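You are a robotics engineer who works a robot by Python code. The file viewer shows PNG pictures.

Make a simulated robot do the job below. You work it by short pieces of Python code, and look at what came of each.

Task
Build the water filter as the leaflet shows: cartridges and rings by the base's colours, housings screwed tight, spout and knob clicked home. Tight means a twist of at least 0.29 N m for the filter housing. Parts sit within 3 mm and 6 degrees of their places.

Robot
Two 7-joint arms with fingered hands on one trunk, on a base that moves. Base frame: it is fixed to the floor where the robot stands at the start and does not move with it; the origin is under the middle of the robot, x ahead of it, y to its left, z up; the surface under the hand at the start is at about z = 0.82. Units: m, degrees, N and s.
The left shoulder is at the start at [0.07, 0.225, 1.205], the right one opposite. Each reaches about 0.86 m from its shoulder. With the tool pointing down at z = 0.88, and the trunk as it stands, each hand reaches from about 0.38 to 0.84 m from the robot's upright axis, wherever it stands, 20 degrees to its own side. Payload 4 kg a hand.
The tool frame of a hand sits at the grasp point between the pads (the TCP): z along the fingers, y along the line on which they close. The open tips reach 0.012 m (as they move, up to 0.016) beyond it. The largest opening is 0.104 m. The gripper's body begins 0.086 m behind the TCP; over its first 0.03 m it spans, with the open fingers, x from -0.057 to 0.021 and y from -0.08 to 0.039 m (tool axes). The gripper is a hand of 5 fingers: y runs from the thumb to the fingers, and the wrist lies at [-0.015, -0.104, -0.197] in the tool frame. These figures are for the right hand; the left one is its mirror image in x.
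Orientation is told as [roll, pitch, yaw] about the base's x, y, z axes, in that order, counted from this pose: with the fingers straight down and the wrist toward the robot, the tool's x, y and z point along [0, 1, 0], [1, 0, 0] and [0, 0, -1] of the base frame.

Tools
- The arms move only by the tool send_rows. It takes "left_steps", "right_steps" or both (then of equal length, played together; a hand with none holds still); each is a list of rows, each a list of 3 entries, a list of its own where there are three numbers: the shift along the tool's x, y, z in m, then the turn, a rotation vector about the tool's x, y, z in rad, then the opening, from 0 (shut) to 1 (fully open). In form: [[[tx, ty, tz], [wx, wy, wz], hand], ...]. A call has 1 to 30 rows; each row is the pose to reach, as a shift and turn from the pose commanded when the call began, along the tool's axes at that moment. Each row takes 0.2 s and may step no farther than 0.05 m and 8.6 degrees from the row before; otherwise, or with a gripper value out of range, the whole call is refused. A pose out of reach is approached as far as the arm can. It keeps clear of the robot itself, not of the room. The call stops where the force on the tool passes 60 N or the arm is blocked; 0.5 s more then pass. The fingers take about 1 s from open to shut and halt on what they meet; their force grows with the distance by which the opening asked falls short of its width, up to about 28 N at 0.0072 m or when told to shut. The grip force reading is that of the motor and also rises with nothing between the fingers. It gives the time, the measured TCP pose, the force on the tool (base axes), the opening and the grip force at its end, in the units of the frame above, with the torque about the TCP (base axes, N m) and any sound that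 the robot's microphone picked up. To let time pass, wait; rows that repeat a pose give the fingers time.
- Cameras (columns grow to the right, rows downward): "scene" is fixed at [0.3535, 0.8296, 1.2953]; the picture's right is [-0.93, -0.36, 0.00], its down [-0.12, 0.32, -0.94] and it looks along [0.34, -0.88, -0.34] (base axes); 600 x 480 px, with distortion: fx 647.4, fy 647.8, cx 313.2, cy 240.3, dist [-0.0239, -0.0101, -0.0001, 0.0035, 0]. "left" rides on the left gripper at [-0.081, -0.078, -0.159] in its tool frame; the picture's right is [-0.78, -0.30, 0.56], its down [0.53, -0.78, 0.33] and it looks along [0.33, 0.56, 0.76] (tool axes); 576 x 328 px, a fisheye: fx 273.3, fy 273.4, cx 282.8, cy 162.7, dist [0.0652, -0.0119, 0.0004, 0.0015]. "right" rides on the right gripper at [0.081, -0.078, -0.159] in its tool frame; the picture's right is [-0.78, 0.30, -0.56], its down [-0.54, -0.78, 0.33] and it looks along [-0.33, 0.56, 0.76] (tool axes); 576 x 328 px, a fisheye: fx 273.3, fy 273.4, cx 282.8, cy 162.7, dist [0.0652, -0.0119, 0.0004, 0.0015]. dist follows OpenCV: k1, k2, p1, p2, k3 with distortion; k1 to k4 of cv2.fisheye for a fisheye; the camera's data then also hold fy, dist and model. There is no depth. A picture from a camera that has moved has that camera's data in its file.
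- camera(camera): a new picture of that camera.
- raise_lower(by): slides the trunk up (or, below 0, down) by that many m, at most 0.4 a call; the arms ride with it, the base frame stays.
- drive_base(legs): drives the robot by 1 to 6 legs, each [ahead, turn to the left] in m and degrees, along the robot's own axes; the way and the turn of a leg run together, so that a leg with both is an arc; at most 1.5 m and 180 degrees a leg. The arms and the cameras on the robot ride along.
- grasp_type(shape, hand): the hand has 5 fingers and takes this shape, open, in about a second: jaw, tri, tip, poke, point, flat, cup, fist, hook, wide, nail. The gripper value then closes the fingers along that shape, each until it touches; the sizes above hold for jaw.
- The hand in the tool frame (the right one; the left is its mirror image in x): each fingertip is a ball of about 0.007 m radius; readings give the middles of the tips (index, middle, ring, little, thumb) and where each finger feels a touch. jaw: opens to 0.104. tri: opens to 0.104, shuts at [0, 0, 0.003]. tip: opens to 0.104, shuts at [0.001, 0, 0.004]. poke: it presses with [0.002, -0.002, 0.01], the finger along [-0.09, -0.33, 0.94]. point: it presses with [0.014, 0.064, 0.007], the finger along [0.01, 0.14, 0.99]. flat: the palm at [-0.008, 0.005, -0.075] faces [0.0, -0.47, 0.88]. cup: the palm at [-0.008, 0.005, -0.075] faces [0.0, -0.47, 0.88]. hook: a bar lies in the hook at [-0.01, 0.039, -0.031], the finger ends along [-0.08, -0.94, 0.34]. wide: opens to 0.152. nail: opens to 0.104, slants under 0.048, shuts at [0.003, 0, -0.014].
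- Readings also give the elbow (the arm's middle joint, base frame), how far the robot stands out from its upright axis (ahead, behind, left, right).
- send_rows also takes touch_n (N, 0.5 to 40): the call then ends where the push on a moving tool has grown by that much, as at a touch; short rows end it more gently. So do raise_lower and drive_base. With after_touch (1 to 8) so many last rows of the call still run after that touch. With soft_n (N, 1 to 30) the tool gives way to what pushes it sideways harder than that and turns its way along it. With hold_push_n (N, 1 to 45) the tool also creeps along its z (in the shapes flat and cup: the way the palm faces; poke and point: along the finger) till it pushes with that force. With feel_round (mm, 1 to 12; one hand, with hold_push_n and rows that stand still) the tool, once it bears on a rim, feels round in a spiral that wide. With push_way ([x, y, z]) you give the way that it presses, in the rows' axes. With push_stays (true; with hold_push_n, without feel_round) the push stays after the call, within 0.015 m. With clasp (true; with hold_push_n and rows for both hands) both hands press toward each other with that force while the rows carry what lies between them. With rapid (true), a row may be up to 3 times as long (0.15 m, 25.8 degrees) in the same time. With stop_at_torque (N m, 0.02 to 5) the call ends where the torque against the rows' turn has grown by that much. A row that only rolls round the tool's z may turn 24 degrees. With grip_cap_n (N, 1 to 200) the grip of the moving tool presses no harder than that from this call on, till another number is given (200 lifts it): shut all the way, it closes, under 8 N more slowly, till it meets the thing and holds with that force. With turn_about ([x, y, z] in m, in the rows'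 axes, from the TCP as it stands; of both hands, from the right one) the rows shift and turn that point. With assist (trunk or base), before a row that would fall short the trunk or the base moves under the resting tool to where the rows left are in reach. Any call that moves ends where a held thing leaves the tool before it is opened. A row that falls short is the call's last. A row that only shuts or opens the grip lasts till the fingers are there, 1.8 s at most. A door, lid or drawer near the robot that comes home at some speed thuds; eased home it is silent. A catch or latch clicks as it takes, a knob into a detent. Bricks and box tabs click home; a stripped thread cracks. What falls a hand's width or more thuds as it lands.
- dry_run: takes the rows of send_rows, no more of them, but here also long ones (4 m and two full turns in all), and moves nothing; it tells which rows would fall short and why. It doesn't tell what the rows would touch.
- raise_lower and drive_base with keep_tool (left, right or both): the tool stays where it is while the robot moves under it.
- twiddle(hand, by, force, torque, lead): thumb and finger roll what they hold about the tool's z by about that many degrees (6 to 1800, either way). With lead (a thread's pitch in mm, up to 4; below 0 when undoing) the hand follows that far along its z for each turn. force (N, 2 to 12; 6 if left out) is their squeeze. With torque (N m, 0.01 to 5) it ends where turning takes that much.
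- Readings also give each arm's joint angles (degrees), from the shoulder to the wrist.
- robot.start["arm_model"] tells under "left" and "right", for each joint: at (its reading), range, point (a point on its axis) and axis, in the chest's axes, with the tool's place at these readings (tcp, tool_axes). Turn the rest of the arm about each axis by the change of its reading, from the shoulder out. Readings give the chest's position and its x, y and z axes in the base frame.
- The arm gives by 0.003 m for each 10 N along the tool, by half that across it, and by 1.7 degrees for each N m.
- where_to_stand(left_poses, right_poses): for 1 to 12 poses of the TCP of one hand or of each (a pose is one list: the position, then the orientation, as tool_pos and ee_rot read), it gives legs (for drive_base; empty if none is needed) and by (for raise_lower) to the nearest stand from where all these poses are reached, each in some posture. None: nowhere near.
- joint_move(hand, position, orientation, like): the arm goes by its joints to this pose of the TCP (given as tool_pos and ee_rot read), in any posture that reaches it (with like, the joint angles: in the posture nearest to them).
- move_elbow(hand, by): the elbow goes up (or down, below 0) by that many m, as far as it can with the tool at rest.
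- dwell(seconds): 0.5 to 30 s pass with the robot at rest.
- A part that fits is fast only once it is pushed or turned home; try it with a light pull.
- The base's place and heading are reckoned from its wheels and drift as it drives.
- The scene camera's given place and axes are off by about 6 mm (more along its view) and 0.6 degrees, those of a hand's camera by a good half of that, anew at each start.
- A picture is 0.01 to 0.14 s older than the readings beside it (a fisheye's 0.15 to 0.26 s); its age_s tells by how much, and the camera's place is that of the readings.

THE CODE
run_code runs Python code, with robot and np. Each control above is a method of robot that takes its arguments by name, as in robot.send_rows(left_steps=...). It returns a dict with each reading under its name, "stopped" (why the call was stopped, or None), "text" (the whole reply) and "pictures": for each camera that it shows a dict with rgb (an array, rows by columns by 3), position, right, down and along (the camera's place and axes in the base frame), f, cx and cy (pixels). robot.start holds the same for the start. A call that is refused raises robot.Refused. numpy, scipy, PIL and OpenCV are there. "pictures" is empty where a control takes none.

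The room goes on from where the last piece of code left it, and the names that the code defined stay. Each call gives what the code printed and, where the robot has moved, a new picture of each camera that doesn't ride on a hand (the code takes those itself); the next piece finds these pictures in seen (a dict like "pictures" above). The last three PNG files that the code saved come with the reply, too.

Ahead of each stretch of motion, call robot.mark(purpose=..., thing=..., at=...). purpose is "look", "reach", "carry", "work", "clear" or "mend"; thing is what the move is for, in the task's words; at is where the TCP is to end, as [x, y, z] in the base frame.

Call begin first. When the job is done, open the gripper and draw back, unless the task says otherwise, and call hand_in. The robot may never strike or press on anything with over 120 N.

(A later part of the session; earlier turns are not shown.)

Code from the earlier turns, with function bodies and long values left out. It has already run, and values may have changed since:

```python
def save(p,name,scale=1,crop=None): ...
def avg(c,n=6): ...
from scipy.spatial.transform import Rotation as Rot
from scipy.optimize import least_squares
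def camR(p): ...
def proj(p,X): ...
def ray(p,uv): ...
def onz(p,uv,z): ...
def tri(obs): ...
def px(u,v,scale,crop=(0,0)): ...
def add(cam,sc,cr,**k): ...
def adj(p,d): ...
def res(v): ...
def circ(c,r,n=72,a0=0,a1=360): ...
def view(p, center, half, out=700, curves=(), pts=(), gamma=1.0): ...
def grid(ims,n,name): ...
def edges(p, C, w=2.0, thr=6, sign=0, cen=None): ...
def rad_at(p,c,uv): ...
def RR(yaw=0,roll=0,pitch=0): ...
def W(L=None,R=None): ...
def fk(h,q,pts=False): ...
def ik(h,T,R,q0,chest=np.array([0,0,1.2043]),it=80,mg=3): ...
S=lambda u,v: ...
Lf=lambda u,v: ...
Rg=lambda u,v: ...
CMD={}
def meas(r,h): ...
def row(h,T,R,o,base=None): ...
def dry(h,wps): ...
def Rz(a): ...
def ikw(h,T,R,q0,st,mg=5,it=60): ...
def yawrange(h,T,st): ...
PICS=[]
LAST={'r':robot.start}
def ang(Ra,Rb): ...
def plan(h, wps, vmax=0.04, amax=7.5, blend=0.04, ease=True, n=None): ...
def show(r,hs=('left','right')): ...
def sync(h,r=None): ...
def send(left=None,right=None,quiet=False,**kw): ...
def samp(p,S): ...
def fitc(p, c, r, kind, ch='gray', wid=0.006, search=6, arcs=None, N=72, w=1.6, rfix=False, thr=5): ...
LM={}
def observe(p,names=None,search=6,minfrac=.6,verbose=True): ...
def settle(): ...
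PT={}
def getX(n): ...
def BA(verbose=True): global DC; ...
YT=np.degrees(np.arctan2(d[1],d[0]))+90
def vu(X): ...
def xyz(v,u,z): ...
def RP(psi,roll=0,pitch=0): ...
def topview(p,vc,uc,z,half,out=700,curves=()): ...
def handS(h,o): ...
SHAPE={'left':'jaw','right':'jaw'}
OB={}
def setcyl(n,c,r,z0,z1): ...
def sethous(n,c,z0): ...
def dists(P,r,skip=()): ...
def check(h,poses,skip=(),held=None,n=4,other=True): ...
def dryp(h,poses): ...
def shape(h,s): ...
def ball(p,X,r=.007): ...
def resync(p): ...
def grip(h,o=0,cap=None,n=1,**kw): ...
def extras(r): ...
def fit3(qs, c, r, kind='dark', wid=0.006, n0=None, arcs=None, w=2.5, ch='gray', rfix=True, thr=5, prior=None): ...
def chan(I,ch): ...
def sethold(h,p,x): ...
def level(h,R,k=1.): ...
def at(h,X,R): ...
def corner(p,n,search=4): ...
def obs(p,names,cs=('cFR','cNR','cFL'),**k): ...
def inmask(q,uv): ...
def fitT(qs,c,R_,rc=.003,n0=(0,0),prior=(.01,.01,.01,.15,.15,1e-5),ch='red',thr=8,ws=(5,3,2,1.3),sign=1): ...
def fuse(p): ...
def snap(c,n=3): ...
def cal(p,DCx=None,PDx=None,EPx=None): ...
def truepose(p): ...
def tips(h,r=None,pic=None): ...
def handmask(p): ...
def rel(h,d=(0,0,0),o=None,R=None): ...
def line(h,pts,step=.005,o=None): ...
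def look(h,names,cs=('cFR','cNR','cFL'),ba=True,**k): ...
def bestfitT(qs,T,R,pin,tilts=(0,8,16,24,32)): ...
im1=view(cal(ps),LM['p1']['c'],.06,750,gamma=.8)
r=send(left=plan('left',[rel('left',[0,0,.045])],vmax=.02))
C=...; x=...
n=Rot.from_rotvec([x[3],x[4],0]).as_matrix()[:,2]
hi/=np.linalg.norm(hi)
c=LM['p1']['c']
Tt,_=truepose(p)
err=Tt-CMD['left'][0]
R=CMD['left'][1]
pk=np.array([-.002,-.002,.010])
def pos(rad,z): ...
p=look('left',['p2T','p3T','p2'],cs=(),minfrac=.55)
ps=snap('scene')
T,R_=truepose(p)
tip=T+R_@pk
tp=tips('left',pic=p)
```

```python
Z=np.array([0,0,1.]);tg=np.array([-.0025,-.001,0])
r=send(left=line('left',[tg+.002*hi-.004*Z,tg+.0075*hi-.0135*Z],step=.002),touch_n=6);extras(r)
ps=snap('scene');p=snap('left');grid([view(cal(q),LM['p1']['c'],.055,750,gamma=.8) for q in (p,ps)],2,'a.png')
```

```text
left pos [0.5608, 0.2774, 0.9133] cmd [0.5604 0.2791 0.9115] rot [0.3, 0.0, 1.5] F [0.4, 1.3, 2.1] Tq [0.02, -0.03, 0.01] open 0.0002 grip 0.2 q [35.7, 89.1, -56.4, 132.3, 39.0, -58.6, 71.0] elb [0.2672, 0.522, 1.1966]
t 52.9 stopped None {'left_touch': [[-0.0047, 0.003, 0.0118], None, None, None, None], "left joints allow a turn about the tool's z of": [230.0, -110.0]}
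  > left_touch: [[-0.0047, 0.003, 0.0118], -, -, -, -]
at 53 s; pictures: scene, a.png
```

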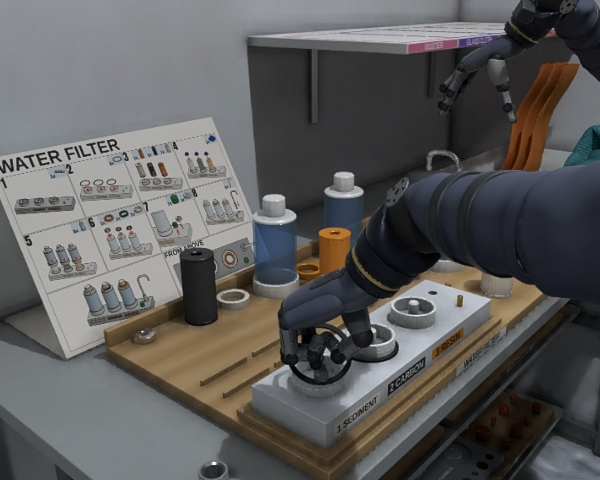

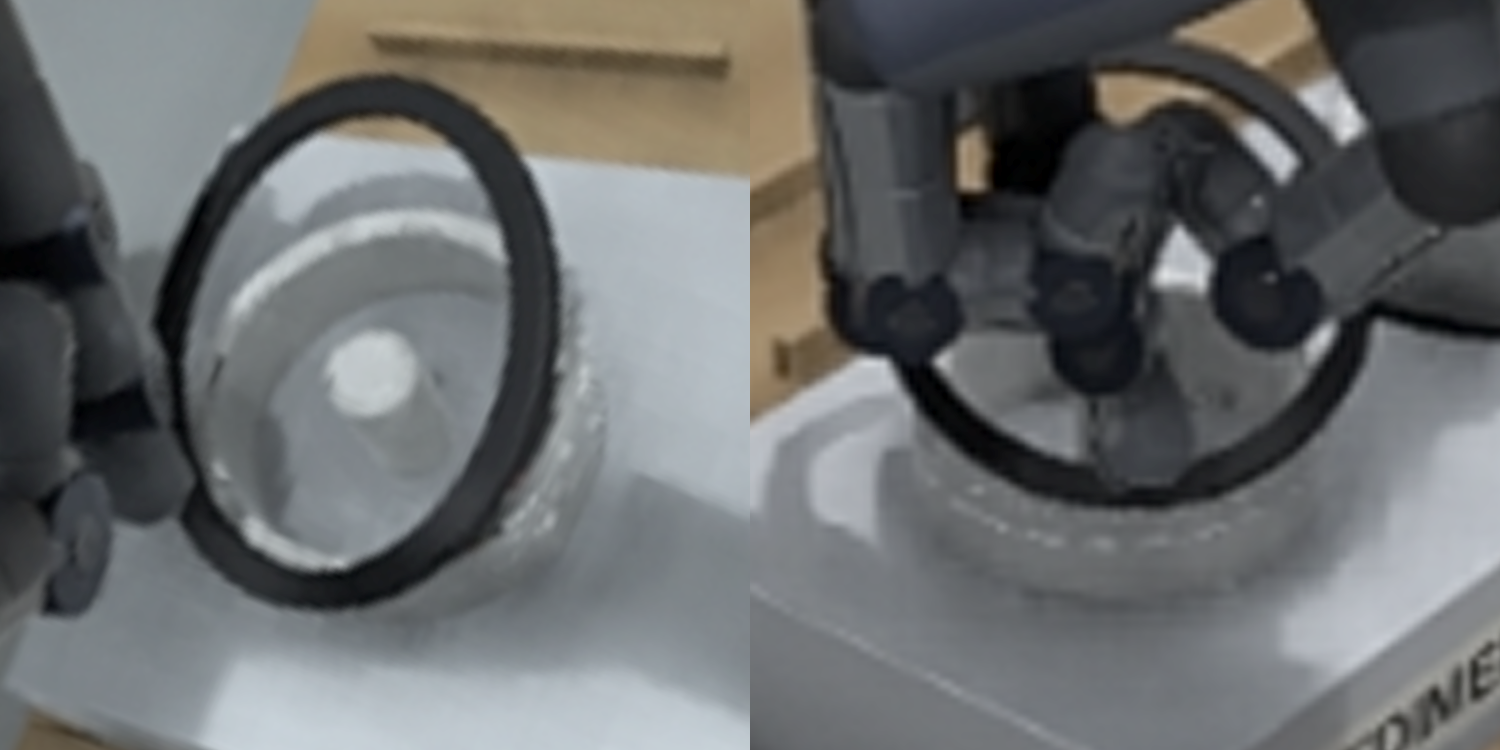

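```python
p=look('left',['p2T','p3T','p2'],cs=(),minfrac=.55);ps=snap('scene');print(LAST['r']['left_mean force'],LAST['r'].get('left_touch'))
p['mask'][:]=0
c=LM['p1']['c']
for t in (20,28,35):
    ax=np.cross(Z,hi);x0=c+hi*.033-hi*.0343*np.cos(np.radians(t))+Z*(.0343*np.sin(np.radians(t))-.002)
    x,C=fitT([cal(p),cal(ps)],x0,.0343,n0=(ax*np.radians(t))[:2],prior=(.006,.006,.006,.2,.2,1e-5),ws=(5,3,1.5,1.2),thr=20)
    n=Rot.from_rotvec([x[3],x[4],0]).as_matrix()[:,2];lo=np.r_[n[:2],0];lo/=np.linalg.norm(lo);tl=np.arccos(n[2]);low=x[:3]+.0343*(lo*np.cos(tl)-Z*np.sin(tl))
    print('low dir',lo,'tilt',np.degrees(tl),'low radial',(low-c)@lo,'z',low[2],'side',np.cross(lo,x[:3]-c)[2])
    if t==28: xs,Cs=x,C
grid([view(cal(q),xs[:3],.055,750,[c_,circ(LM['p1']['c'],.0283)],gamma=.8) for q,c_ in zip((p,ps),Cs)],2,'a.png')
```

```text
45 left p2T d=[ 1.  -0.3] r=6.9 f=0.78 | p2 d=[ 0.7 -0.2] r=28.5 f=0.94
  corners []
true-cmd [ 1.  -0.3  2.2] [ 0.02  0.1  -0.5 ] PD [-0.5  0.1 -0.2  0.2 -0.  -0.5]
[0.26, 0.92, 1.45] [[-0.0052, 0.002, 0.009], None, None, None, None]
fitT [0.5779 0.2475 0.9169] tilt [-23.5 -11.9] r 0.0339 n [73, 90, 58, 34] med 0.24
low dir [-0.4526  0.8917  0.    ] tilt 26.33248915430536 low radial 0.03246236627746302 z 0.9016680036186405 side -0.00042530220568771904
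fitT [0.5779 0.2475 0.9169] tilt [-23.5 -12. ] r 0.0339 n [73, 90, 58, 34] med 0.24
low dir [-0.4541  0.891   0.    ] tilt 26.397013080798008 low radial 0.03243398952768828 z 0.901631154666066 side -0.00043530998444955843
fitT [0.5779 0.2475 0.9169] tilt [-23.6 -11.9] r 0.0339 n [73, 90, 58, 34] med 0.21
low dir [-0.4509  0.8926  0.    ] tilt 26.420856386199265 low radial 0.03244832930275978 z 0.9016664239927151 side -0.0003921027043640206
at 53 s; pictures: scene, a.png
```

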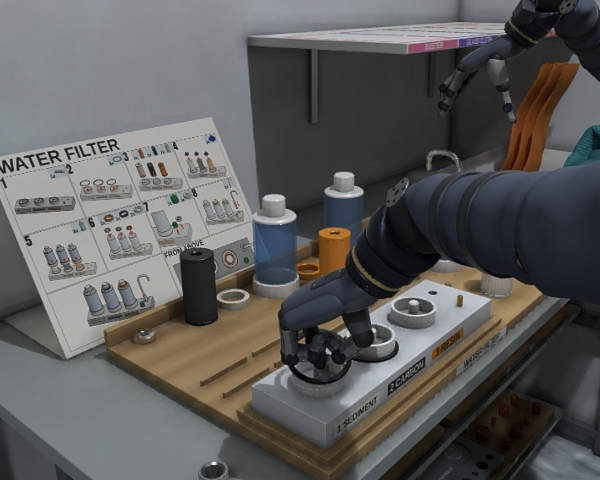

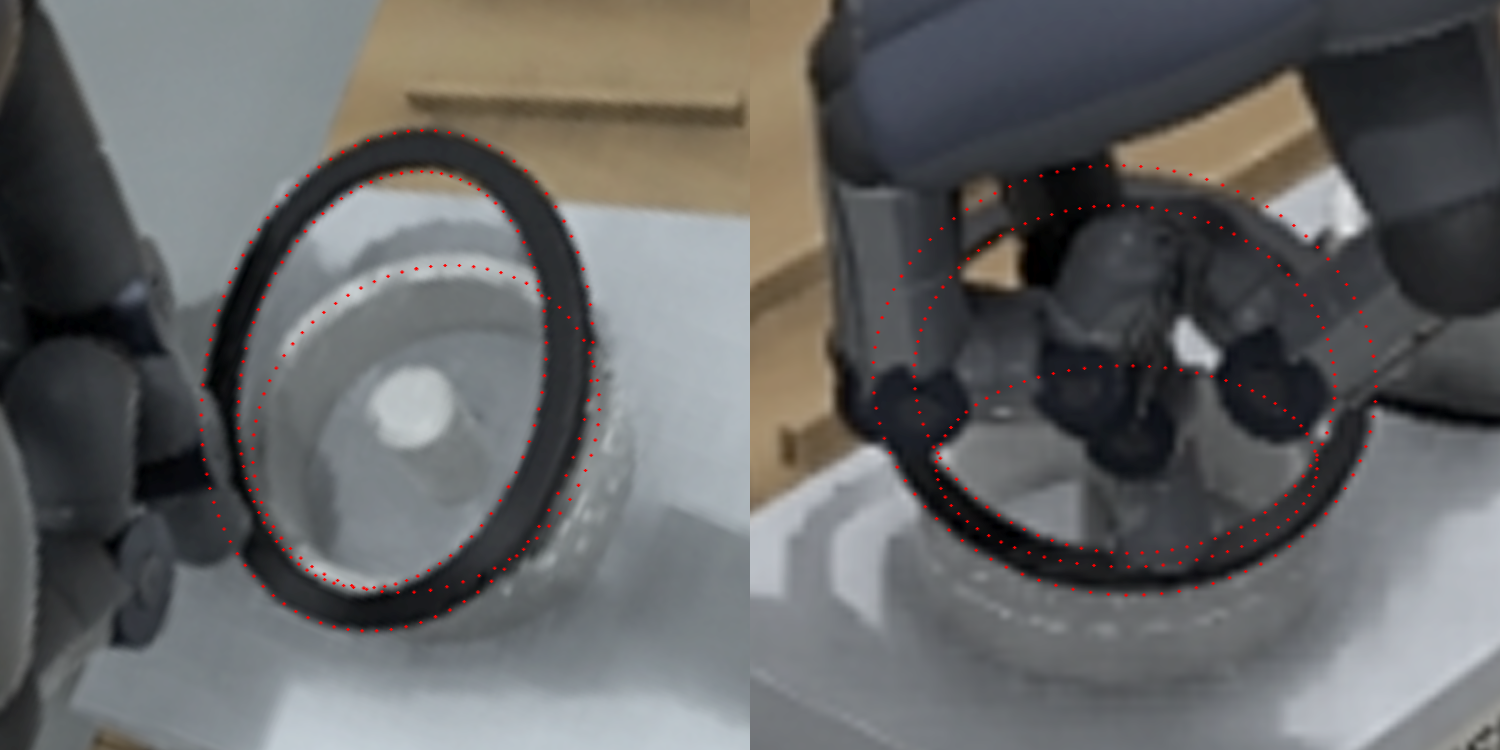

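```python
r=send(left=[rel('left',.0005*hi+.006*Z),rel('left',.0005*hi+.018*Z),rel('left',.0005*hi+.022*Z)]);extras(r)
p=look('left',['p2T','p3T','p2'],cs=(),minfrac=.55);ps=snap('scene');grid([view(cal(q),LM['p1']['c'],.055,750,gamma=.8) for q in (p,ps)],2,'a.png')
```

```text
left pos [0.5616, 0.2794, 0.9341] cmd [0.5602 0.2795 0.9335] rot [0.3, 0.1, 1.5] F [0.0, 1.1, -0.6] Tq [0.0, 0.0, 0.04] open 0.0002 grip 0.1 q [37.4, 90.7, -54.3, 133.4, 43.4, -59.8, 68.9] elb [0.2649, 0.5245, 1.2043]
t 54.5 stopped None {"left joints allow a turn about the tool's z of": [230.0, -110.0]}
47 left p2T d=[ 0.3 -0.8] r=6.8 f=0.82 | p2 d=[ 0.2 -0.8] r=28.4 f=0.94
  corners []
true-cmd [1.1 0.9 1.2] [ 0.02  0.04 -0.42] PD [-0.1  0.6 -0.2  0.3 -0.  -0.2]
at 55 s; pictures: scene, a.png
```

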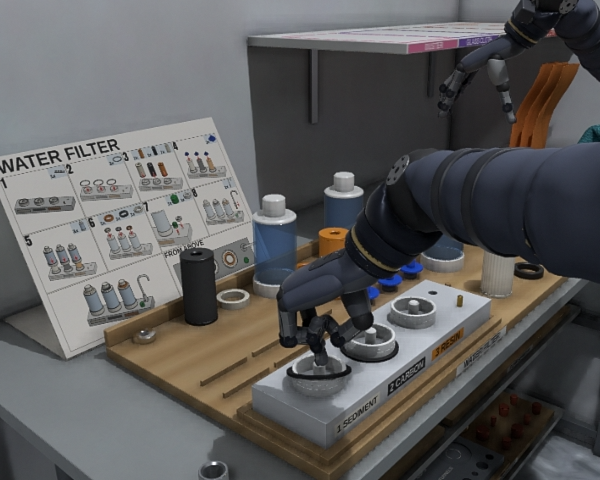

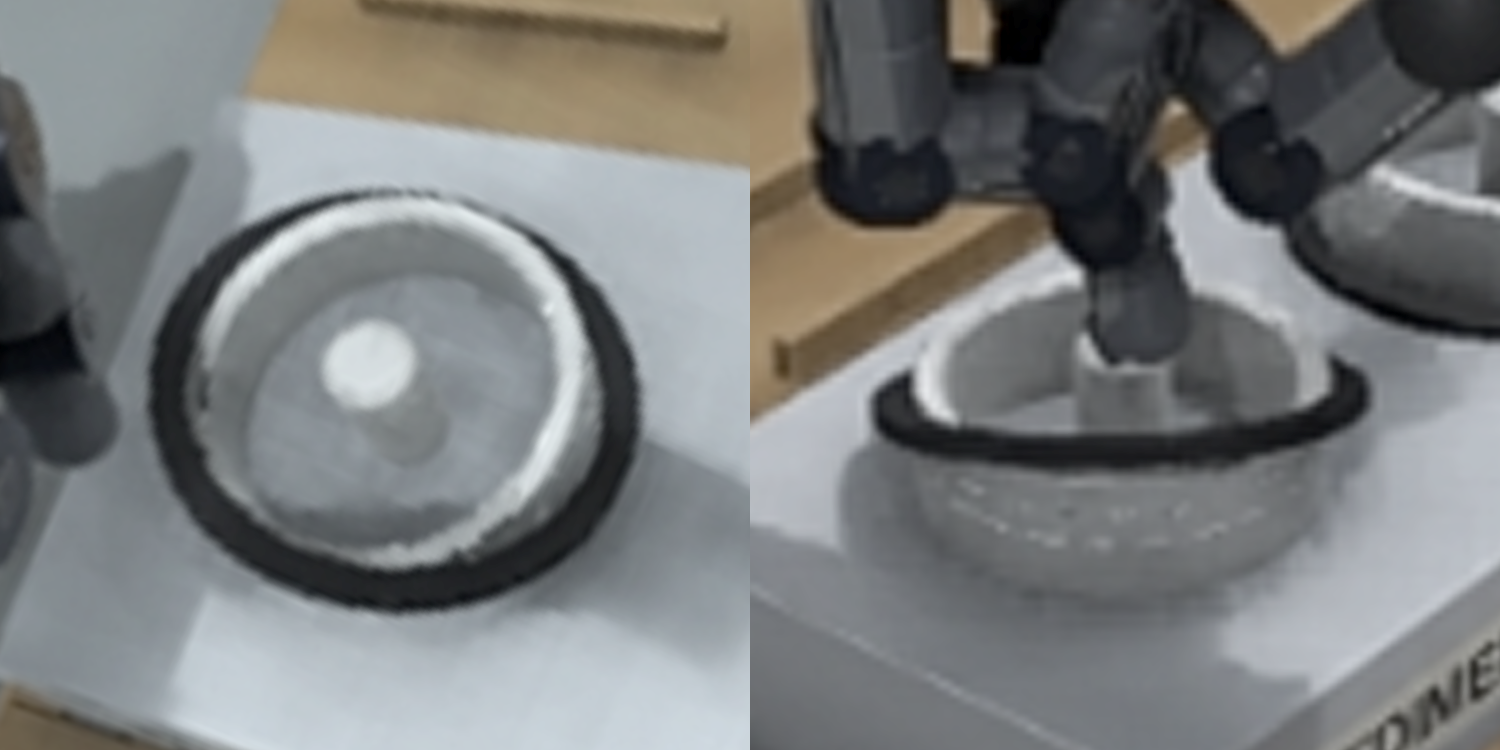

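```python
c=LM['p1']['c'];p['mask'][:]=0
x,C=fitT([cal(p),cal(ps)],[c[0]+.001,c[1]-.001,.894],.0343,n0=(.28,.14),prior=(.004,.004,.005,.15,.15,1e-5),ws=(3,2,1.5,1.2),thr=20)
n=Rot.from_rotvec([x[3],x[4],0]).as_matrix()[:,2];lo=np.r_[n[:2],0];lo/=np.linalg.norm(lo);tl=np.arccos(n[2]);low=x[:3]+.0343*(lo*np.cos(tl)-Z*np.sin(tl))
print('low dir',lo,'tilt',np.degrees(tl),'low radial',(low-c)@lo,'z',low[2],'side',np.cross(lo,x[:3]-c)[2])
Tt,Rt=truepose(p);err=Tt-CMD['left'][0]
R=CMD['left'][1];bc=np.array([-.0025,.002,.003])
def pos(rad,z): return np.r_[c[:2]+rad*lo[:2],z]-R@bc-err
pp=plan('left',[rel('left',[0,0,.003]),(pos(.046,.932),R),(pos(.046,.900),R)],vmax=.025,blend=.012)
send(left=pp)
p=look('left',['p3T','p2T','p2','p3','hole'],cs=(),minfrac=.6);ps=snap('scene');T,R_=truepose(p);b=T+R_@bc;print('ball',b,'radial',(b-c)@lo,'tang',np.cross(lo,b-c)[2])
grid([view(cal(q),b,.045,750,[ball(cal(q),b)],gamma=.8) for q in (p,ps)],2,'a.png')
```

```text
fitT [0.5792 0.244  0.8951] tilt [17.3  8.4] r 0.034 n [90, 58, 61, 48] med 0.24
low dir [ 0.439  -0.8985  0.    ] tilt 19.2053391281078 low radial 0.034326751207787075 z 0.8837990008439068 side 1.530334615976192e-05
left pos [0.597, 0.2043, 0.9029] cmd [0.5953 0.2059 0.9018] rot [0.3, 0.1, 1.5] F [-1.2, -1.0, 0.9] Tq [-0.02, -0.05, 0.0] open 0.0002 grip 0.0 q [39.2, 69.0, -54.5, 127.4, 34.9, -74.8, 69.2] elb [0.3349, 0.481, 1.1094]
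t 56.6 stopped None {"left joints allow a turn about the tool's z of": [230.0, -100.0]}
49 left p3T d=[ 0.3 -1. ] r=6.8 f=0.85 | p2T d=[ 0.5 -1. ] r=6.9 f=0.88 | p2 d=[ 0.4 -1.1] r=28.3 f=0.89 | p3 d=[ 0.5 -0.8] r=28.1 f=0.62
  corners []
true-cmd [ 1.1 -0.8  1.5] [ 0.02  0.06 -0.47] PD [-0.3  0.8  0.1 -0.1  0.  -0.1]
ball [0.5985 0.2027 0.9003] radial 0.0474659284990277 tang -0.0007344475385990361
at 57 s; pictures: scene, a.png
```

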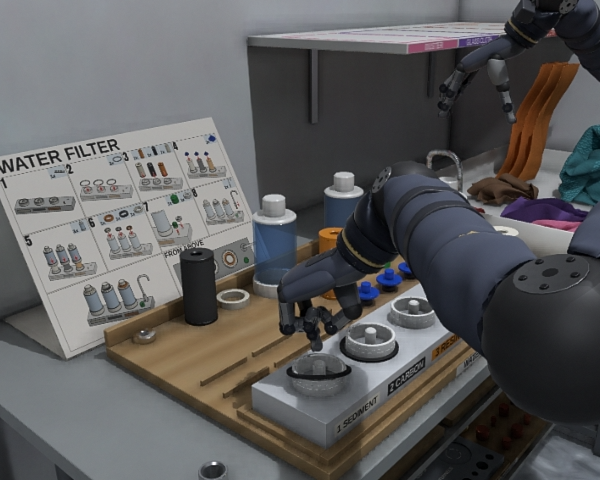

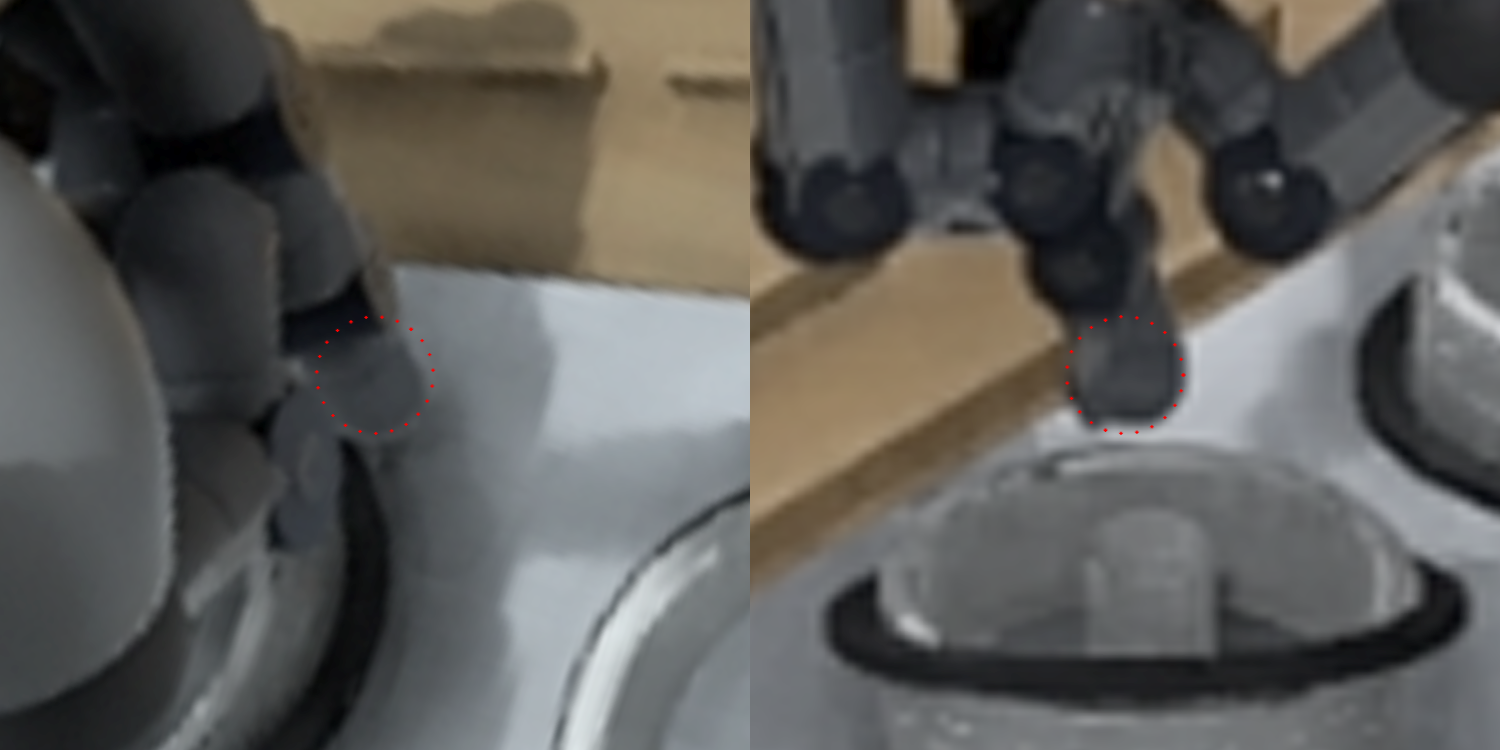

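```python
r=send(left=line('left',[-.003*lo-.0105*Z],step=.005)+[rel('left',-k*lo-.0105*Z) for k in (.0045,.006,.0075,.0085)],touch_n=4);extras(r)
r=settle();ps=snap('scene');p=snap('left');grid([view(cal(q),LM['p1']['c'],.055,750,gamma=.8) for q in (p,ps)],2,'a.png')
```

```text
left pos [0.5923, 0.2123, 0.8921] cmd [0.5916 0.2136 0.8913] rot [0.3, 0.1, 1.5] F [0.1, -0.8, 0.8] Tq [0.02, -0.02, 0.02] open 0.0002 grip 0.2 q [37.2, 70.5, -54.9, 127.4, 33.5, -72.4, 70.0] elb [0.3258, 0.488, 1.1098]
t 58.8 stopped None {"left joints allow a turn about the tool's z of": [230.0, -100.0]}
at 59 s; pictures: scene, a.png
```

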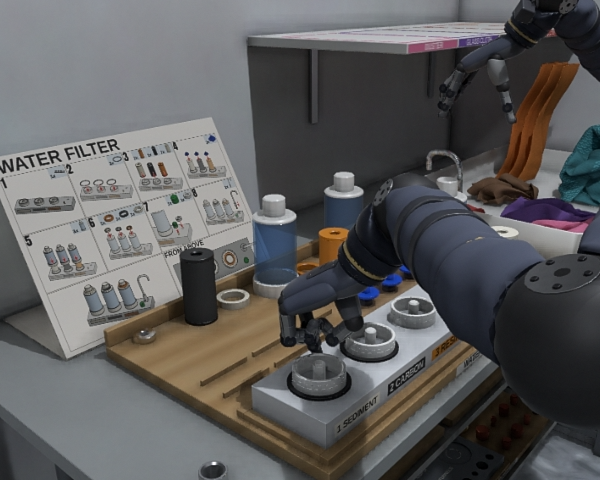

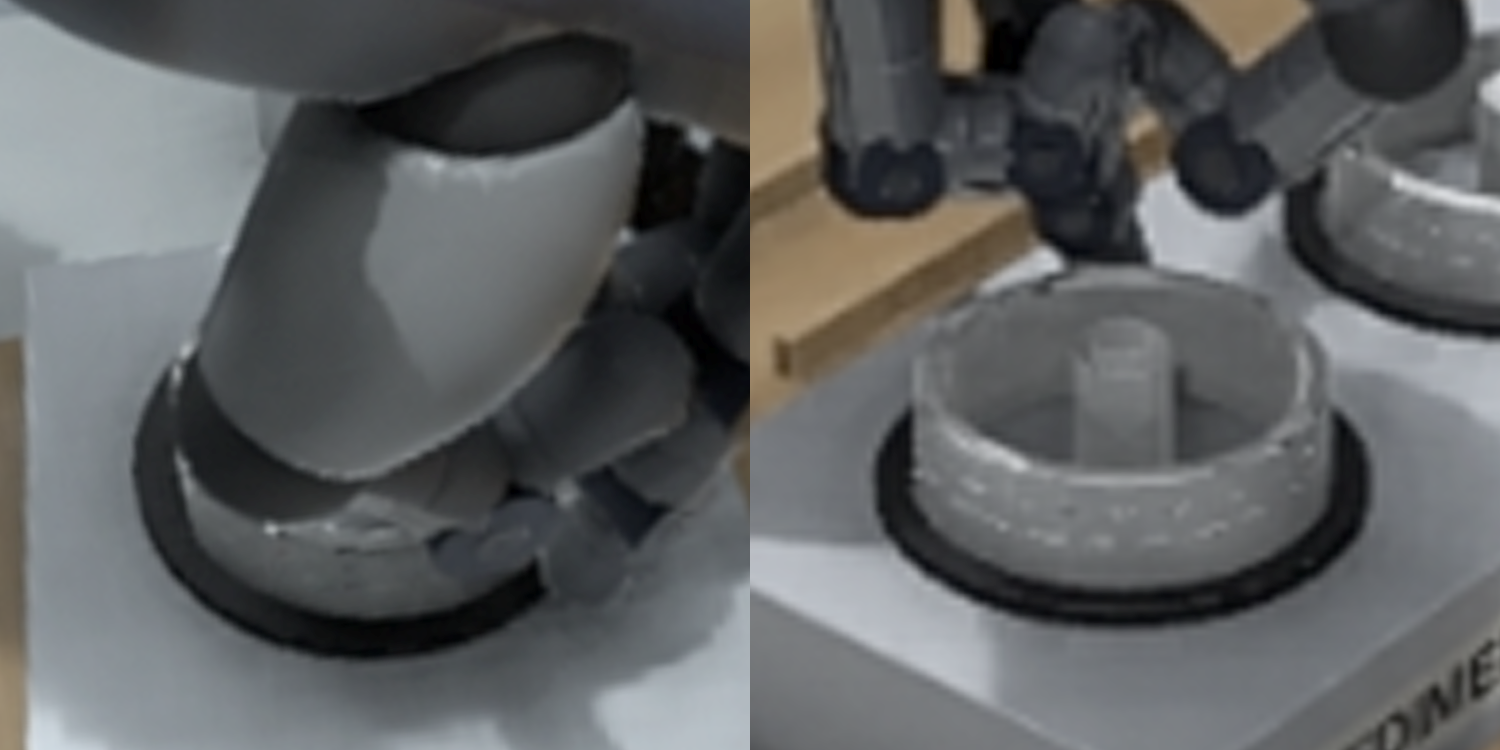

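```python
ZT=.840
for n in ['cartO','cartK','cartW']: setcyl(n,getX(n),.025,ZT,ZT+.105)
for n in ['hA','hB','hC']: sethous(n,getX(n),ZT)
def spoutpts(foot,az,H=.157,Rr=.034,drop=.012,z0=ZT):
    d=np.array([np.cos(az),np.sin(az),0]);f=np.r_[foot[:2],z0]
    a=np.linspace(0,np.pi,25)
    return np.vstack([f+np.linspace(0,H,25)[:,None]*Z,f+H*Z+Rr*((1-np.cos(a))[:,None]*d+np.sin(a)[:,None]*Z),f+2*Rr*d+(H-np.linspace(0,drop,4))[:,None]*Z])
qs=[cal(PICS[0]),cal(PICS[2]),cal(PICS[10])]
clk=[[px(*uv,6,(330,135)) for uv in [(783,320),(783,240),(772,175),(735,120),(670,100),(612,122),(596,170),(596,208)]],
     [px(*uv,5,(0,130)) for uv in [(1320,891),(1400,897),(1490,903),(1560,880),(1630,815),(1675,740)]],
     [px(*uv,8,(180,150)) for uv in [(240,692),(420,630),(520,592),(640,540),(730,480),(790,400),(850,290),(893,190),(840,190),(790,220)]]]
def fs(v):
    C=spoutpts(v[:2],v[2],v[3],v[4],v[5]);C=np.vstack([np.linspace(a,b,12) for a,b in zip(C,C[1:])]);r=[]
    for q,cl in zip(qs,clk):
        uv=proj(q,C);r+=[np.linalg.norm(uv-k,axis=1).min() for k in cl]
    r+=list(proj(qs[0],C[-1])[0]-clk[0][-1])
    return r
so=least_squares(fs,[.52,-.33,np.radians(-18),.15,.034,.012],x_scale=[.001,.001,.02,.001,.001,.001],diff_step=1e-3,loss='soft_l1');SP=so.x;print(SP,np.degrees(SP[2])-YT,vu(np.r_[SP[:2],0]),np.round(so.fun,1))
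C=spoutpts(SP[:2],*SP[2:]);grid([view(q,np.r_[SP[:2],.94]+[.02,0,0],.12,600,[C],gamma=.8) for q in qs],3,'a.png')
```

```text
[ 0.5219 -0.3316 -0.3442  0.1481  0.0353  0.0061] -1.2424362489690814 [0.6001 0.1491 0.    ] [ 0.4  0.7  1.3  0.7  0.5  0.7  0.7  1.5  1.1  0.7  1.9  1.   0.5  2.6  2.9  1.4  0.9  0.1  1.3  0.2  1.1  2.8  0.9  0.4 -1.5  0.3]
at 59 s; pictures: a.png
```

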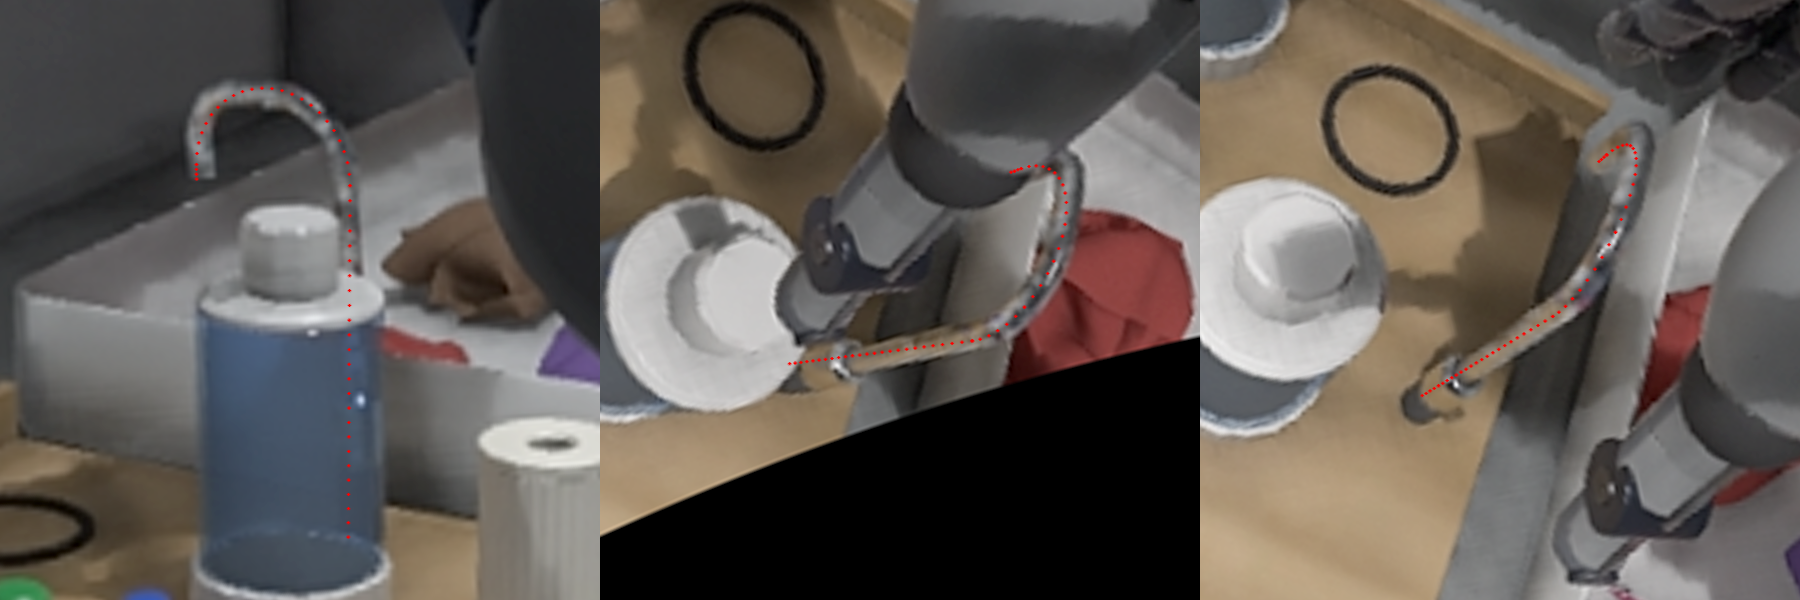

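```python
_handS=handS
def handS(h,o):
    if SHAPE[h] in('nail','poke'):
        t=o*.052+.007 if SHAPE[h]=='nail' else 0
        if SHAPE[h]=='poke': S=[(.002,.002,.003,.007),(.002,.007,-.013,.009),(.004,.018,-.035,.01),(0,-.022,-.03,.01),(0,-.04,-.05,.013)]
        elif o<.5: S=[(.003,t,-.014,.007),(.003,t+.017,-.017,.009),(.004,t+.027,-.035,.01),(.003,-t,-.015,.008),(.002,-t-.024,-.017,.009),(0,-t-.024,-.045,.013)]
        else: S=[(0,t,.002,.007),(0,t+.004,-.015,.009),(.004,t+.003,-.035,.01),(0,-t,.002,.008),(0,-t-.003,-.015,.01),(0,-t,-.045,.013)]
        S+=[(.006,.035,-.07,.014),(0,-.04,-.08,.02)]
        for x_,z0 in[(-.01,-.022),(-.027,-.027),(-.043,-.035)]: S+=[(x_,.028,z0,.01),(x_,.005,z0-.004,.009),(x_,.034,-.07,.014)]
        S=np.vstack([np.array(S)*([-1,1,1,1] if h=='left' else 1),_handS(h,o)[-9:]]);return S
    return _handS(h,o)
del OB['spout'],OB['spout2']
OB['spout']=('p',spoutpts([.521,-.332],SP[2],.15,.037,.008),.006)
def dists(P,r,skip=()):
    out={};W=vu(P)
    for n,o in OB.items():
        if n in skip: continue
        if o[0]=='c':
            a=np.linalg.norm(P[:,:2]-o[1],axis=1)-o[2];b=np.maximum(P[:,2]-o[4],o[3]-P[:,2]);d=np.hypot(np.maximum(a,0),np.maximum(b,0))+np.minimum(np.maximum(a,b),0)
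        elif o[0]=='p': d=np.linalg.norm(P[:,None]-o[1][None],axis=2).min(1)-o[2]
        else:
            q=np.maximum(np.array(o[1])-W,W-np.array(o[2]));d=np.linalg.norm(np.maximum(q,0),axis=1)+np.minimum(q.max(1),0)
        out[n]=((d-r).min(),int((d-r).argmin()))
    d=(.826+(np.clip(W[:,2],.82,1.09)-.825)*.6-W[:,0])*.857;d=np.where(W[:,1]<-.06,np.hypot(d,np.maximum(W[:,2]-1.09,0)),1)-r;out['leaflet']=(d.min(),int(d.argmin()))
    return out
old=dict(SHAPE);c=LM['oC']['c']
for h in ['right','left']:
    SHAPE[h]='nail';S=handS(h,.16)
    for side in (-1,1):
        print(h,'near' if side<0 else 'far')
        for psi in range(-110,111,10):
            R=RP(psi);T=c+R@[0,side*.0343,0];T[2]=.833
            D=dists(T+S[:,:3]@R.T,S[:,3]);k=sorted(D,key=lambda n:D[n][0])[:3]
            print('  ',psi,[(n,round(D[n][0]*1000),D[n][1]) for n in k])
SHAPE.update(old);print(len(S))
```

```text
right near
   -110 [('hB', -51, 21), ('hBk', -44, 22), ('wall', 24, 5)]
   -100 [('hB', -51, 21), ('hBk', -44, 22), ('wall', 36, 5)]
   -90 [('hB', -49, 21), ('hBk', -37, 22), ('wall', 48, 2)]
   -80 [('hB', -34, 21), ('hBk', -25, 25), ('green', 37, 5)]
   -70 [('hBk', -29, 25), ('hB', -18, 21), ('green', 28, 5)]
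   -60 [('hBk', -13, 25), ('hB', -5, 25), ('hC', 18, 21)]
   -50 [('hBk', -6, 24), ('hB', -2, 25), ('hC', 3, 21)]
   -40 [('hC', -10, 21), ('hCk', -3, 22), ('hB', 5, 24)]
   -30 [('hCk', -20, 22), ('hC', -20, 21), ('hB', 17, 24)]
   -20 [('hCk', -32, 22), ('hC', -25, 21), ('hB', 33, 24)]
   -10 [('hCk', -30, 22), ('hC', -22, 21), ('spout', 20, 22)]
   0 [('hC', -16, 22), ('hCk', -16, 22), ('spout', 0, 22)]
   10 [('spout', -21, 23), ('hCk', -12, 25), ('hC', -5, 22)]
   20 [('spout', -39, 23), ('hCk', -27, 24), ('hC', -5, 25)]
   30 [('spout', -37, 23), ('hCk', -27, 24), ('hC', -3, 25)]
   40 [('spout', -29, 21), ('hCk', -13, 24), ('hC', -1, 24)]
   50 [('spout', -26, 21), ('hC', 6, 24), ('hCk', 12, 24)]
   60 [('spout', -26, 24), ('wall', 17, 14), ('hC', 25, 24)]
   70 [('spout', -16, 24), ('wall', 13, 14), ('tub', 41, 21)]
   80 [('spout', 7, 25), ('wall', 10, 14), ('tub', 40, 21)]
   90 [('wall', 9, 14), ('spout', 16, 25), ('tub', 41, 21)]
   100 [('wall', 5, 15), ('spout', 28, 25), ('tub', 44, 21)]
   110 [('wall', 2, 15), ('spout', 39, 24), ('hB', 46, 16)]
right far
   -110 [('hBk', -12, 23), ('hB', -10, 22), ('spout', 37, 17)]
   -100 [('hBk', -12, 23), ('hB', -8, 22), ('spout', 34, 17)]
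   -90 [('hBk', -7, 23), ('hB', -5, 22), ('spout', 34, 17)]
   -80 [('hBk', 0, 23), ('hB', 0, 22), ('wall', 34, 2)]
   -70 [('hB', 4, 25), ('hBk', 9, 23), ('wall', 22, 2)]
   -60 [('hBk', -2, 24), ('hB', -1, 25), ('wall', 10, 2)]
   -50 [('hBk', -19, 24), ('hB', -2, 25), ('wall', -1, 2)]
   -40 [('hBk', -27, 24), ('wall', -10, 2), ('hB', -2, 25)]
   -30 [('hBk', -27, 24), ('wall', -12, 2), ('hB', -1, 24)]
   -20 [('hBk', -16, 24), ('wall', -11, 2), ('hB', -1, 24)]
   -10 [('wall', -14, 1), ('hBk', 0, 24), ('hB', 1, 24)]
   0 [('wall', -14, 1), ('spout', -5, 23), ('hB', 10, 24)]
   10 [('spout', -16, 23), ('wall', -14, 11), ('hB', 22, 24)]
   20 [('spout', -25, 23), ('wall', -16, 11), ('hC', 23, 24)]
   30 [('spout', -31, 23), ('wall', -16, 11), ('hC', 12, 24)]
   40 [('spout', -30, 23), ('wall', -14, 11), ('hC', 4, 24)]
   50 [('spout', -24, 23), ('wall', -12, 14), ('hC', 2, 24)]
   60 [('spout', -15, 23), ('wall', -12, 14), ('hB', -3, 6)]
   70 [('hB', -11, 2), ('wall', -10, 14), ('spout', -4, 23)]
   80 [('hB', -16, 2), ('wall', -2, 14), ('hBk', 2, 2)]
   90 [('hB', -13, 2), ('spout', -1, 24), ('hBk', 5, 2)]
   100 [('hB', -16, 13), ('spout', -14, 24), ('hBk', 3, 13)]
   110 [('spout', -23, 24), ('hB', -22, 16), ('hBk', -4, 16)]
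left near
   -110 [('hB', -36, 21), ('hBk', -22, 25), ('wall', 2, 15)]
   -100 [('hB', -51, 21), ('hBk', -40, 22), ('wall', 5, 15)]
   -90 [('hB', -51, 21), ('hBk', -44, 22), ('wall', 9, 14)]
   -80 [('hB', -51, 21), ('hBk', -44, 22), ('wall', 10, 14)]
   -70 [('hB', -47, 21), ('hBk', -29, 21), ('hC', 10, 24)]
   -60 [('hB', -32, 21), ('hBk', -14, 21), ('hCk', -8, 24)]
   -50 [('hCk', -27, 24), ('hB', -16, 21), ('hC', -1, 24)]
   -40 [('hCk', -27, 24), ('hC', -5, 25), ('hB', -4, 18)]
   -30 [('hCk', -13, 25), ('hC', -5, 25), ('hB', 4, 18)]
   -20 [('hC', -14, 22), ('hCk', -12, 22), ('spout', -5, 24)]
   -10 [('spout', -29, 24), ('hCk', -28, 22), ('hC', -21, 21)]
   0 [('hCk', -33, 22), ('hC', -25, 21), ('spout', -14, 24)]
   10 [('hCk', -24, 22), ('hC', -22, 21), ('spout', -2, 25)]
   20 [('spout', -16, 23), ('hC', -13, 21), ('hCk', -7, 22)]
   30 [('spout', -36, 23), ('hC', 0, 21), ('hCk', 13, 22)]
   40 [('spout', -39, 23), ('hC', 15, 21), ('hB', 33, 16)]
   50 [('spout', -25, 23), ('hC', 30, 21), ('hB', 40, 16)]
   60 [('spout', -29, 21), ('hC', 42, 18), ('wall', 44, 2)]
   70 [('spout', -25, 21), ('wall', 45, 2), ('tub', 48, 21)]
   80 [('spout', -14, 21), ('tub', 44, 21), ('wall', 46, 2)]
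   90 [('spout', -1, 21), ('tub', 41, 21), ('wall', 48, 2)]
   100 [('spout', 12, 21), ('wall', 36, 5), ('tub', 40, 21)]
   110 [('wall', 24, 5), ('spout', 26, 21), ('tub', 41, 21)]
left far
   -110 [('hBk', -2, 23), ('hB', -1, 22), ('wall', 26, 15)]
   -100 [('hBk', -8, 23), ('hB', -6, 22), ('wall', 17, 15)]
   -90 [('hBk', -12, 23), ('hB', -9, 22), ('wall', 9, 14)]
   -80 [('hBk', -12, 23), ('hB', -10, 22), ('wall', -2, 14)]
   -70 [('wall', -10, 14), ('hBk', -10, 23), ('hB', -9, 22)]
   -60 [('wall', -12, 14), ('hB', -7, 22), ('hBk', -4, 23)]
   -50 [('wall', -12, 14), ('hB', -3, 22), ('hBk', 5, 23)]
   -40 [('wall', -14, 11), ('hB', 2, 22), ('spout', 10, 24)]
   -30 [('wall', -16, 11), ('spout', -2, 24), ('hB', 6, 21)]
   -20 [('wall', -16, 11), ('spout', -14, 24), ('hB', 10, 21)]
   -10 [('spout', -23, 24), ('wall', -14, 11), ('hB', 13, 21)]
   0 [('spout', -16, 24), ('wall', -14, 1), ('hB', 14, 18)]
   10 [('wall', -14, 1), ('spout', -3, 25), ('hB', 10, 18)]
   20 [('wall', -11, 2), ('spout', 1, 23), ('hB', 3, 17)]
   30 [('wall', -12, 2), ('spout', -11, 23), ('hB', -7, 16)]
   40 [('spout', -22, 23), ('hB', -18, 16), ('wall', -10, 2)]
   50 [('spout', -29, 23), ('hB', -24, 16), ('hBk', -5, 16)]
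   60 [('spout', -32, 23), ('hB', -21, 16), ('hBk', -3, 16)]
   70 [('spout', -27, 23), ('hB', -15, 13), ('hBk', 4, 13)]
   80 [('spout', -19, 23), ('hB', -14, 2), ('hBk', 4, 2)]
   90 [('hB', -16, 2), ('spout', -9, 23), ('hBk', 3, 2)]
   100 [('hB', -10, 2), ('spout', -2, 22), ('hBk', 8, 2)]
   110 [('hB', -2, 6), ('spout', 6, 22), ('hBk', 17, 6)]
26
at 59 s; pictures: none, as the robot has not moved
```

```python
old=dict(SHAPE);c=LM['oC']['c'];ST=(.0816,-.0066,-10,1.2055)
def Rt(psi,tx=0,ty=0): return RP(psi)@Rot.from_euler('xy',[tx,ty],degrees=True).as_matrix()
for h in ['left','right']:
    SHAPE[h]='nail';S=handS(h,.16);res_=[]
    for psi in range(-45,1,5):
      for skew in (-15,0,15):
        for ty in (-8,-4,0,4,8):
            R=Rt(psi,0,ty);T=c+RP(psi+skew)@[0,-.0343,0];T[2]=.833
            D=dists(T+S[:,:3]@R.T,S[:,3],skip=['hC','hCk']);k=sorted(D,key=lambda n:D[n][0])[:3]
            res_.append((round(D[k[0]][0]*1000),psi,skew,ty,[(n,round(D[n][0]*1000),D[n][1]) for n in k]))
    res_.sort(key=lambda a:-a[0]);print(h)
    for a in res_[:6]+[a for a in res_ if a[2]==0 and a[3]==0][:4]+[a for a in res_ if a[2]==0][:3]: print('  ',a)
SHAPE.update(old)
R=RP(-28);T=c+R@[0,-.0343,0];T[2]=.833
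print(dry('left',[([.6,.1,1.05],RP(-10)),(T+[-.05,.05,.2],R),(T+[0,0,.08],R),(T,R)]))
q,e,P=ikw('left',T,R,LAST['r']['left_joint angles'],ST);print(q,e,vu(P))
```

```text
left
   (20, -40, 15, 8, [('hB', 20, 18), ('spout', 28, 24), ('wall', 37, 14)])
   (16, -45, 15, 8, [('hB', 16, 18), ('green', 34, 5), ('hBk', 34, 18)])
   (16, -35, 15, 4, [('hB', 16, 18), ('spout', 20, 24), ('hBk', 35, 18)])
   (16, -35, 15, 8, [('spout', 16, 24), ('hB', 24, 18), ('wall', 39, 14)])
   (15, -35, 0, 8, [('hB', 15, 18), ('spout', 20, 24), ('hBk', 33, 18)])
   (13, -30, 15, 0, [('hB', 13, 18), ('spout', 13, 24), ('hBk', 32, 18)])
   (8, -25, 0, 0, [('spout', 8, 24), ('hB', 9, 18), ('hBk', 28, 18)])
   (4, -30, 0, 0, [('hB', 4, 18), ('spout', 20, 24), ('hBk', 23, 18)])
   (0, -35, 0, 0, [('hB', 0, 18), ('hBk', 19, 18), ('spout', 32, 24)])
   (-4, -40, 0, 0, [('hB', -4, 18), ('hBk', 15, 18), ('green', 28, 5)])
   (15, -35, 0, 8, [('hB', 15, 18), ('spout', 20, 24), ('hBk', 33, 18)])
   (12, -30, 0, 4, [('hB', 12, 18), ('spout', 13, 24), ('hBk', 30, 18)])
   (11, -40, 0, 8, [('hB', 11, 18), ('hBk', 29, 18), ('green', 32, 5)])
right
   (38, -15, -15, 0, [('spout', 38, 22), ('hB', 38, 19), ('wall', 39, 2)])
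   (38, -15, 0, -4, [('hB', 38, 24), ('spout', 39, 18), ('wall', 42, 2)])
   (36, -10, 0, -8, [('hB', 36, 19), ('spout', 40, 18), ('wall', 42, 2)])
   (35, -20, -15, 4, [('hB', 35, 24), ('spout', 37, 22), ('wall', 39, 2)])
   (35, -15, 15, -8, [('hB', 35, 24), ('spout', 37, 18), ('wall', 43, 2)])
   (34, -15, 0, -8, [('hB', 34, 19), ('wall', 42, 2), ('spout', 44, 18)])
   (33, -20, 0, 0, [('hB', 33, 24), ('spout', 39, 18), ('wall', 43, 2)])
   (30, -15, 0, 0, [('spout', 30, 22), ('hB', 42, 24), ('wall', 43, 2)])
   (25, -25, 0, 0, [('hB', 25, 24), ('hBk', 36, 24), ('green', 43, 5)])
   (20, -10, 0, 0, [('spout', 20, 22), ('wall', 43, 2), ('hB', 49, 19)])
   (38, -15, 0, -4, [('hB', 38, 24), ('spout', 39, 18), ('wall', 42, 2)])
   (36, -10, 0, -8, [('hB', 36, 19), ('spout', 40, 18), ('wall', 42, 2)])
   (34, -15, 0, -8, [('hB', 34, 19), ('wall', 42, 2), ('spout', 44, 18)])
every row is in reach
left fingertips at the last pose, as now bent (base frame): [[0.634, -0.289, 0.833], [0.64, -0.278, 0.883], [0.649, -0.264, 0.891], [0.657, -0.255, 0.898], [0.63, -0.289, 0.877]]
[ 59.5111  -8.7946 -72.8654  55.4155  36.4187 -55.6576  28.6602] 1.0515233178265147e-05 [[ 0.1257 -0.1832  1.2056]
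 [ 0.1153 -0.2524  1.2056]
 [ 0.2009 -0.2499  1.1559]
 [ 0.4039 -0.2253  1.0467]
 [ 0.4783 -0.158   1.0333]
 [ 0.61    0.0065  1.0303]
 [ 0.6392  0.0221  0.9863]]
at 59 s; pictures: scene
```

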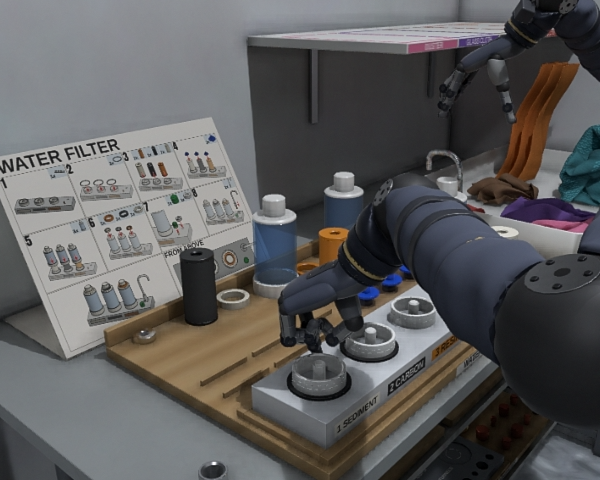

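```python
print('orange thing',tri([(cal(PICS[0]),np.array([510,175.])),(cal(PICS[10]),np.array([412,314.]))]))
sync('right');CMD['right'][0]=(CMD['right'][0]+np.array([.4991,-.2953,1.099]))/2;CMD['right'][1]=RR(-9.9)
CMD['left'][1]=Rot.from_rotvec(np.radians([.02,.06,-.45])).as_matrix()@CMD['left'][1];CMD['left'][0]=CMD['left'][0]+[.001,-.0003,.001]
c=PT['hC'];Rr=RP(-5);Tr=np.r_[c[:2],1.022]
robot.mark(purpose='reach',thing='filter housing that blocks the third O-ring (picked up early)',at=Tr.tolist())
shape('right','tri')
pr_=plan('right',[(Tr+[0,0,.035],Rr,.6),(Tr,Rr,.55)],vmax=.03,blend=.03)
pl_=plan('left',[rel('left',.004*lo+.05*Z),(xyz(.53,-.22,1.0),RP(-25))],blend=.03)
check('right',pr_);check('left',pl_,skip=['p1','p2','base'])
if dryp('right',pr_) and dryp('left',pl_):
    send(left=pl_,right=pr_)
    p=look('right',['cap1','cap2','cap3','oC','cartW','rO','hole','cartO'],cs=('cFR',));pl=snap('left');obs(pl,['cap1','cap2','cap3','hole','cartO','rO','oC','cartW']);save(p,'r.png',2.5);save(pl,'l.png',2.5)
```

```text
orange thing (array([ 0.4578, -0.8933,  0.8507]), [[7.3, -0.8], [-1.2, -6.7]])
right tri [[0.0089, 0.0582, 0.0033], [-0.0085, 0.059, 0.0039], [-0.0252, -0.0072, -0.0507], [-0.0371, -0.0087, -0.0544], [-0.0009, -0.0601, 0.0016]] 0.1022 [0.499, -0.2957, 1.0997]
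clearance [('hCk', 20, 'row4', 's5'), ('spout', 28, 'row4', 's15'), ('shelf', 33, 'row0', 's19'), ('hC', 40, 'row4', 's5')]
clearance [('p3', 77, 'row5', 's0'), ('cartO', 107, 'row8', 's7'), ('cap1', 134, 'row8', 's0'), ('hA', 138, 'row8', 's10')]
dry: every row is in reach
dry: every row is in reach
left pos [0.5728, 0.0398, 1.0007] cmd [0.5724 0.0407 1.    ] rot [0.1, 0.1, -43.5] F [-0.6, 0.2, -0.3] Tq [0.0, 0.0, -0.01] open 0.0002 grip 0.0 q [58.6, 49.9, -55.4, 125.9, 58.5, -78.0, 33.4] elb [0.4279, 0.4045, 1.105]
right pos [0.5324, -0.2421, 1.0233] cmd [ 0.5314 -0.2433  1.022 ] rot [0.0, 0.3, -23.5] F [0.7, -0.5, -0.1] Tq [0.02, -0.01, 0.03] open 0.0562 grip 0.1 q [76.6, 44.3, -72.7, 127.7, -130.5, 102.7, -93.2] elb [0.3157, -0.4966, 1.1585]
t 62.4 stopped None {"left joints allow a turn about the tool's z of": [210.0, -130.0], "right joints allow a turn about the tool's z of": [290.0, -60.0]}
53 right cap1 d=[ 1.2 -0. ] r=21.1 f=1.00 | cap2 d=[ 1.4 -0.1] r=21.1 f=1.00 | cap3 d=[ 1.6 -0.2] r=21.0 f=1.00 | oC d=[1.8 0.8] r=33.9 f=1.00 | rO d=[1.6 0.2] r=22.2 f=1.00 | hole d=[ 1.2 -0.3] r=6.9 f=1.00 | cartO d=[ 1.6 -0.7] r=8.0 f=0.99
  corners [('cFR', array([ 0.4, -1.4]))]
true-cmd [-0.6  1.8  1. ] [ 0.05  0.24 -0.02] PD [-0.7  0.1  0.1 -0.7  0.5 -0.4]
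54 left cap1 d=[-0.5 -0.5] r=21.3 f=0.97 | cap2 d=[-0.5 -0.4] r=21.2 f=0.99 | cap3 d=[-0.7 -0.3] r=21.3 f=0.94 | hole d=[-0.3 -0.3] r=6.8 f=1.00 | cartO d=[-0.4 -0.7] r=7.9 f=0.90 | oC d=[-0.1 -1.5] r=34.2 f=0.81 | cartW d=[-0.1  0.8] r=7.9 f=1.00
  corners [('cFR', array([ 0.3, -0.3])), ('cNR', array([ 0.2, -0.2])), ('cFL', None)]
at 63 s; pictures: scene, r.png, l.png
```

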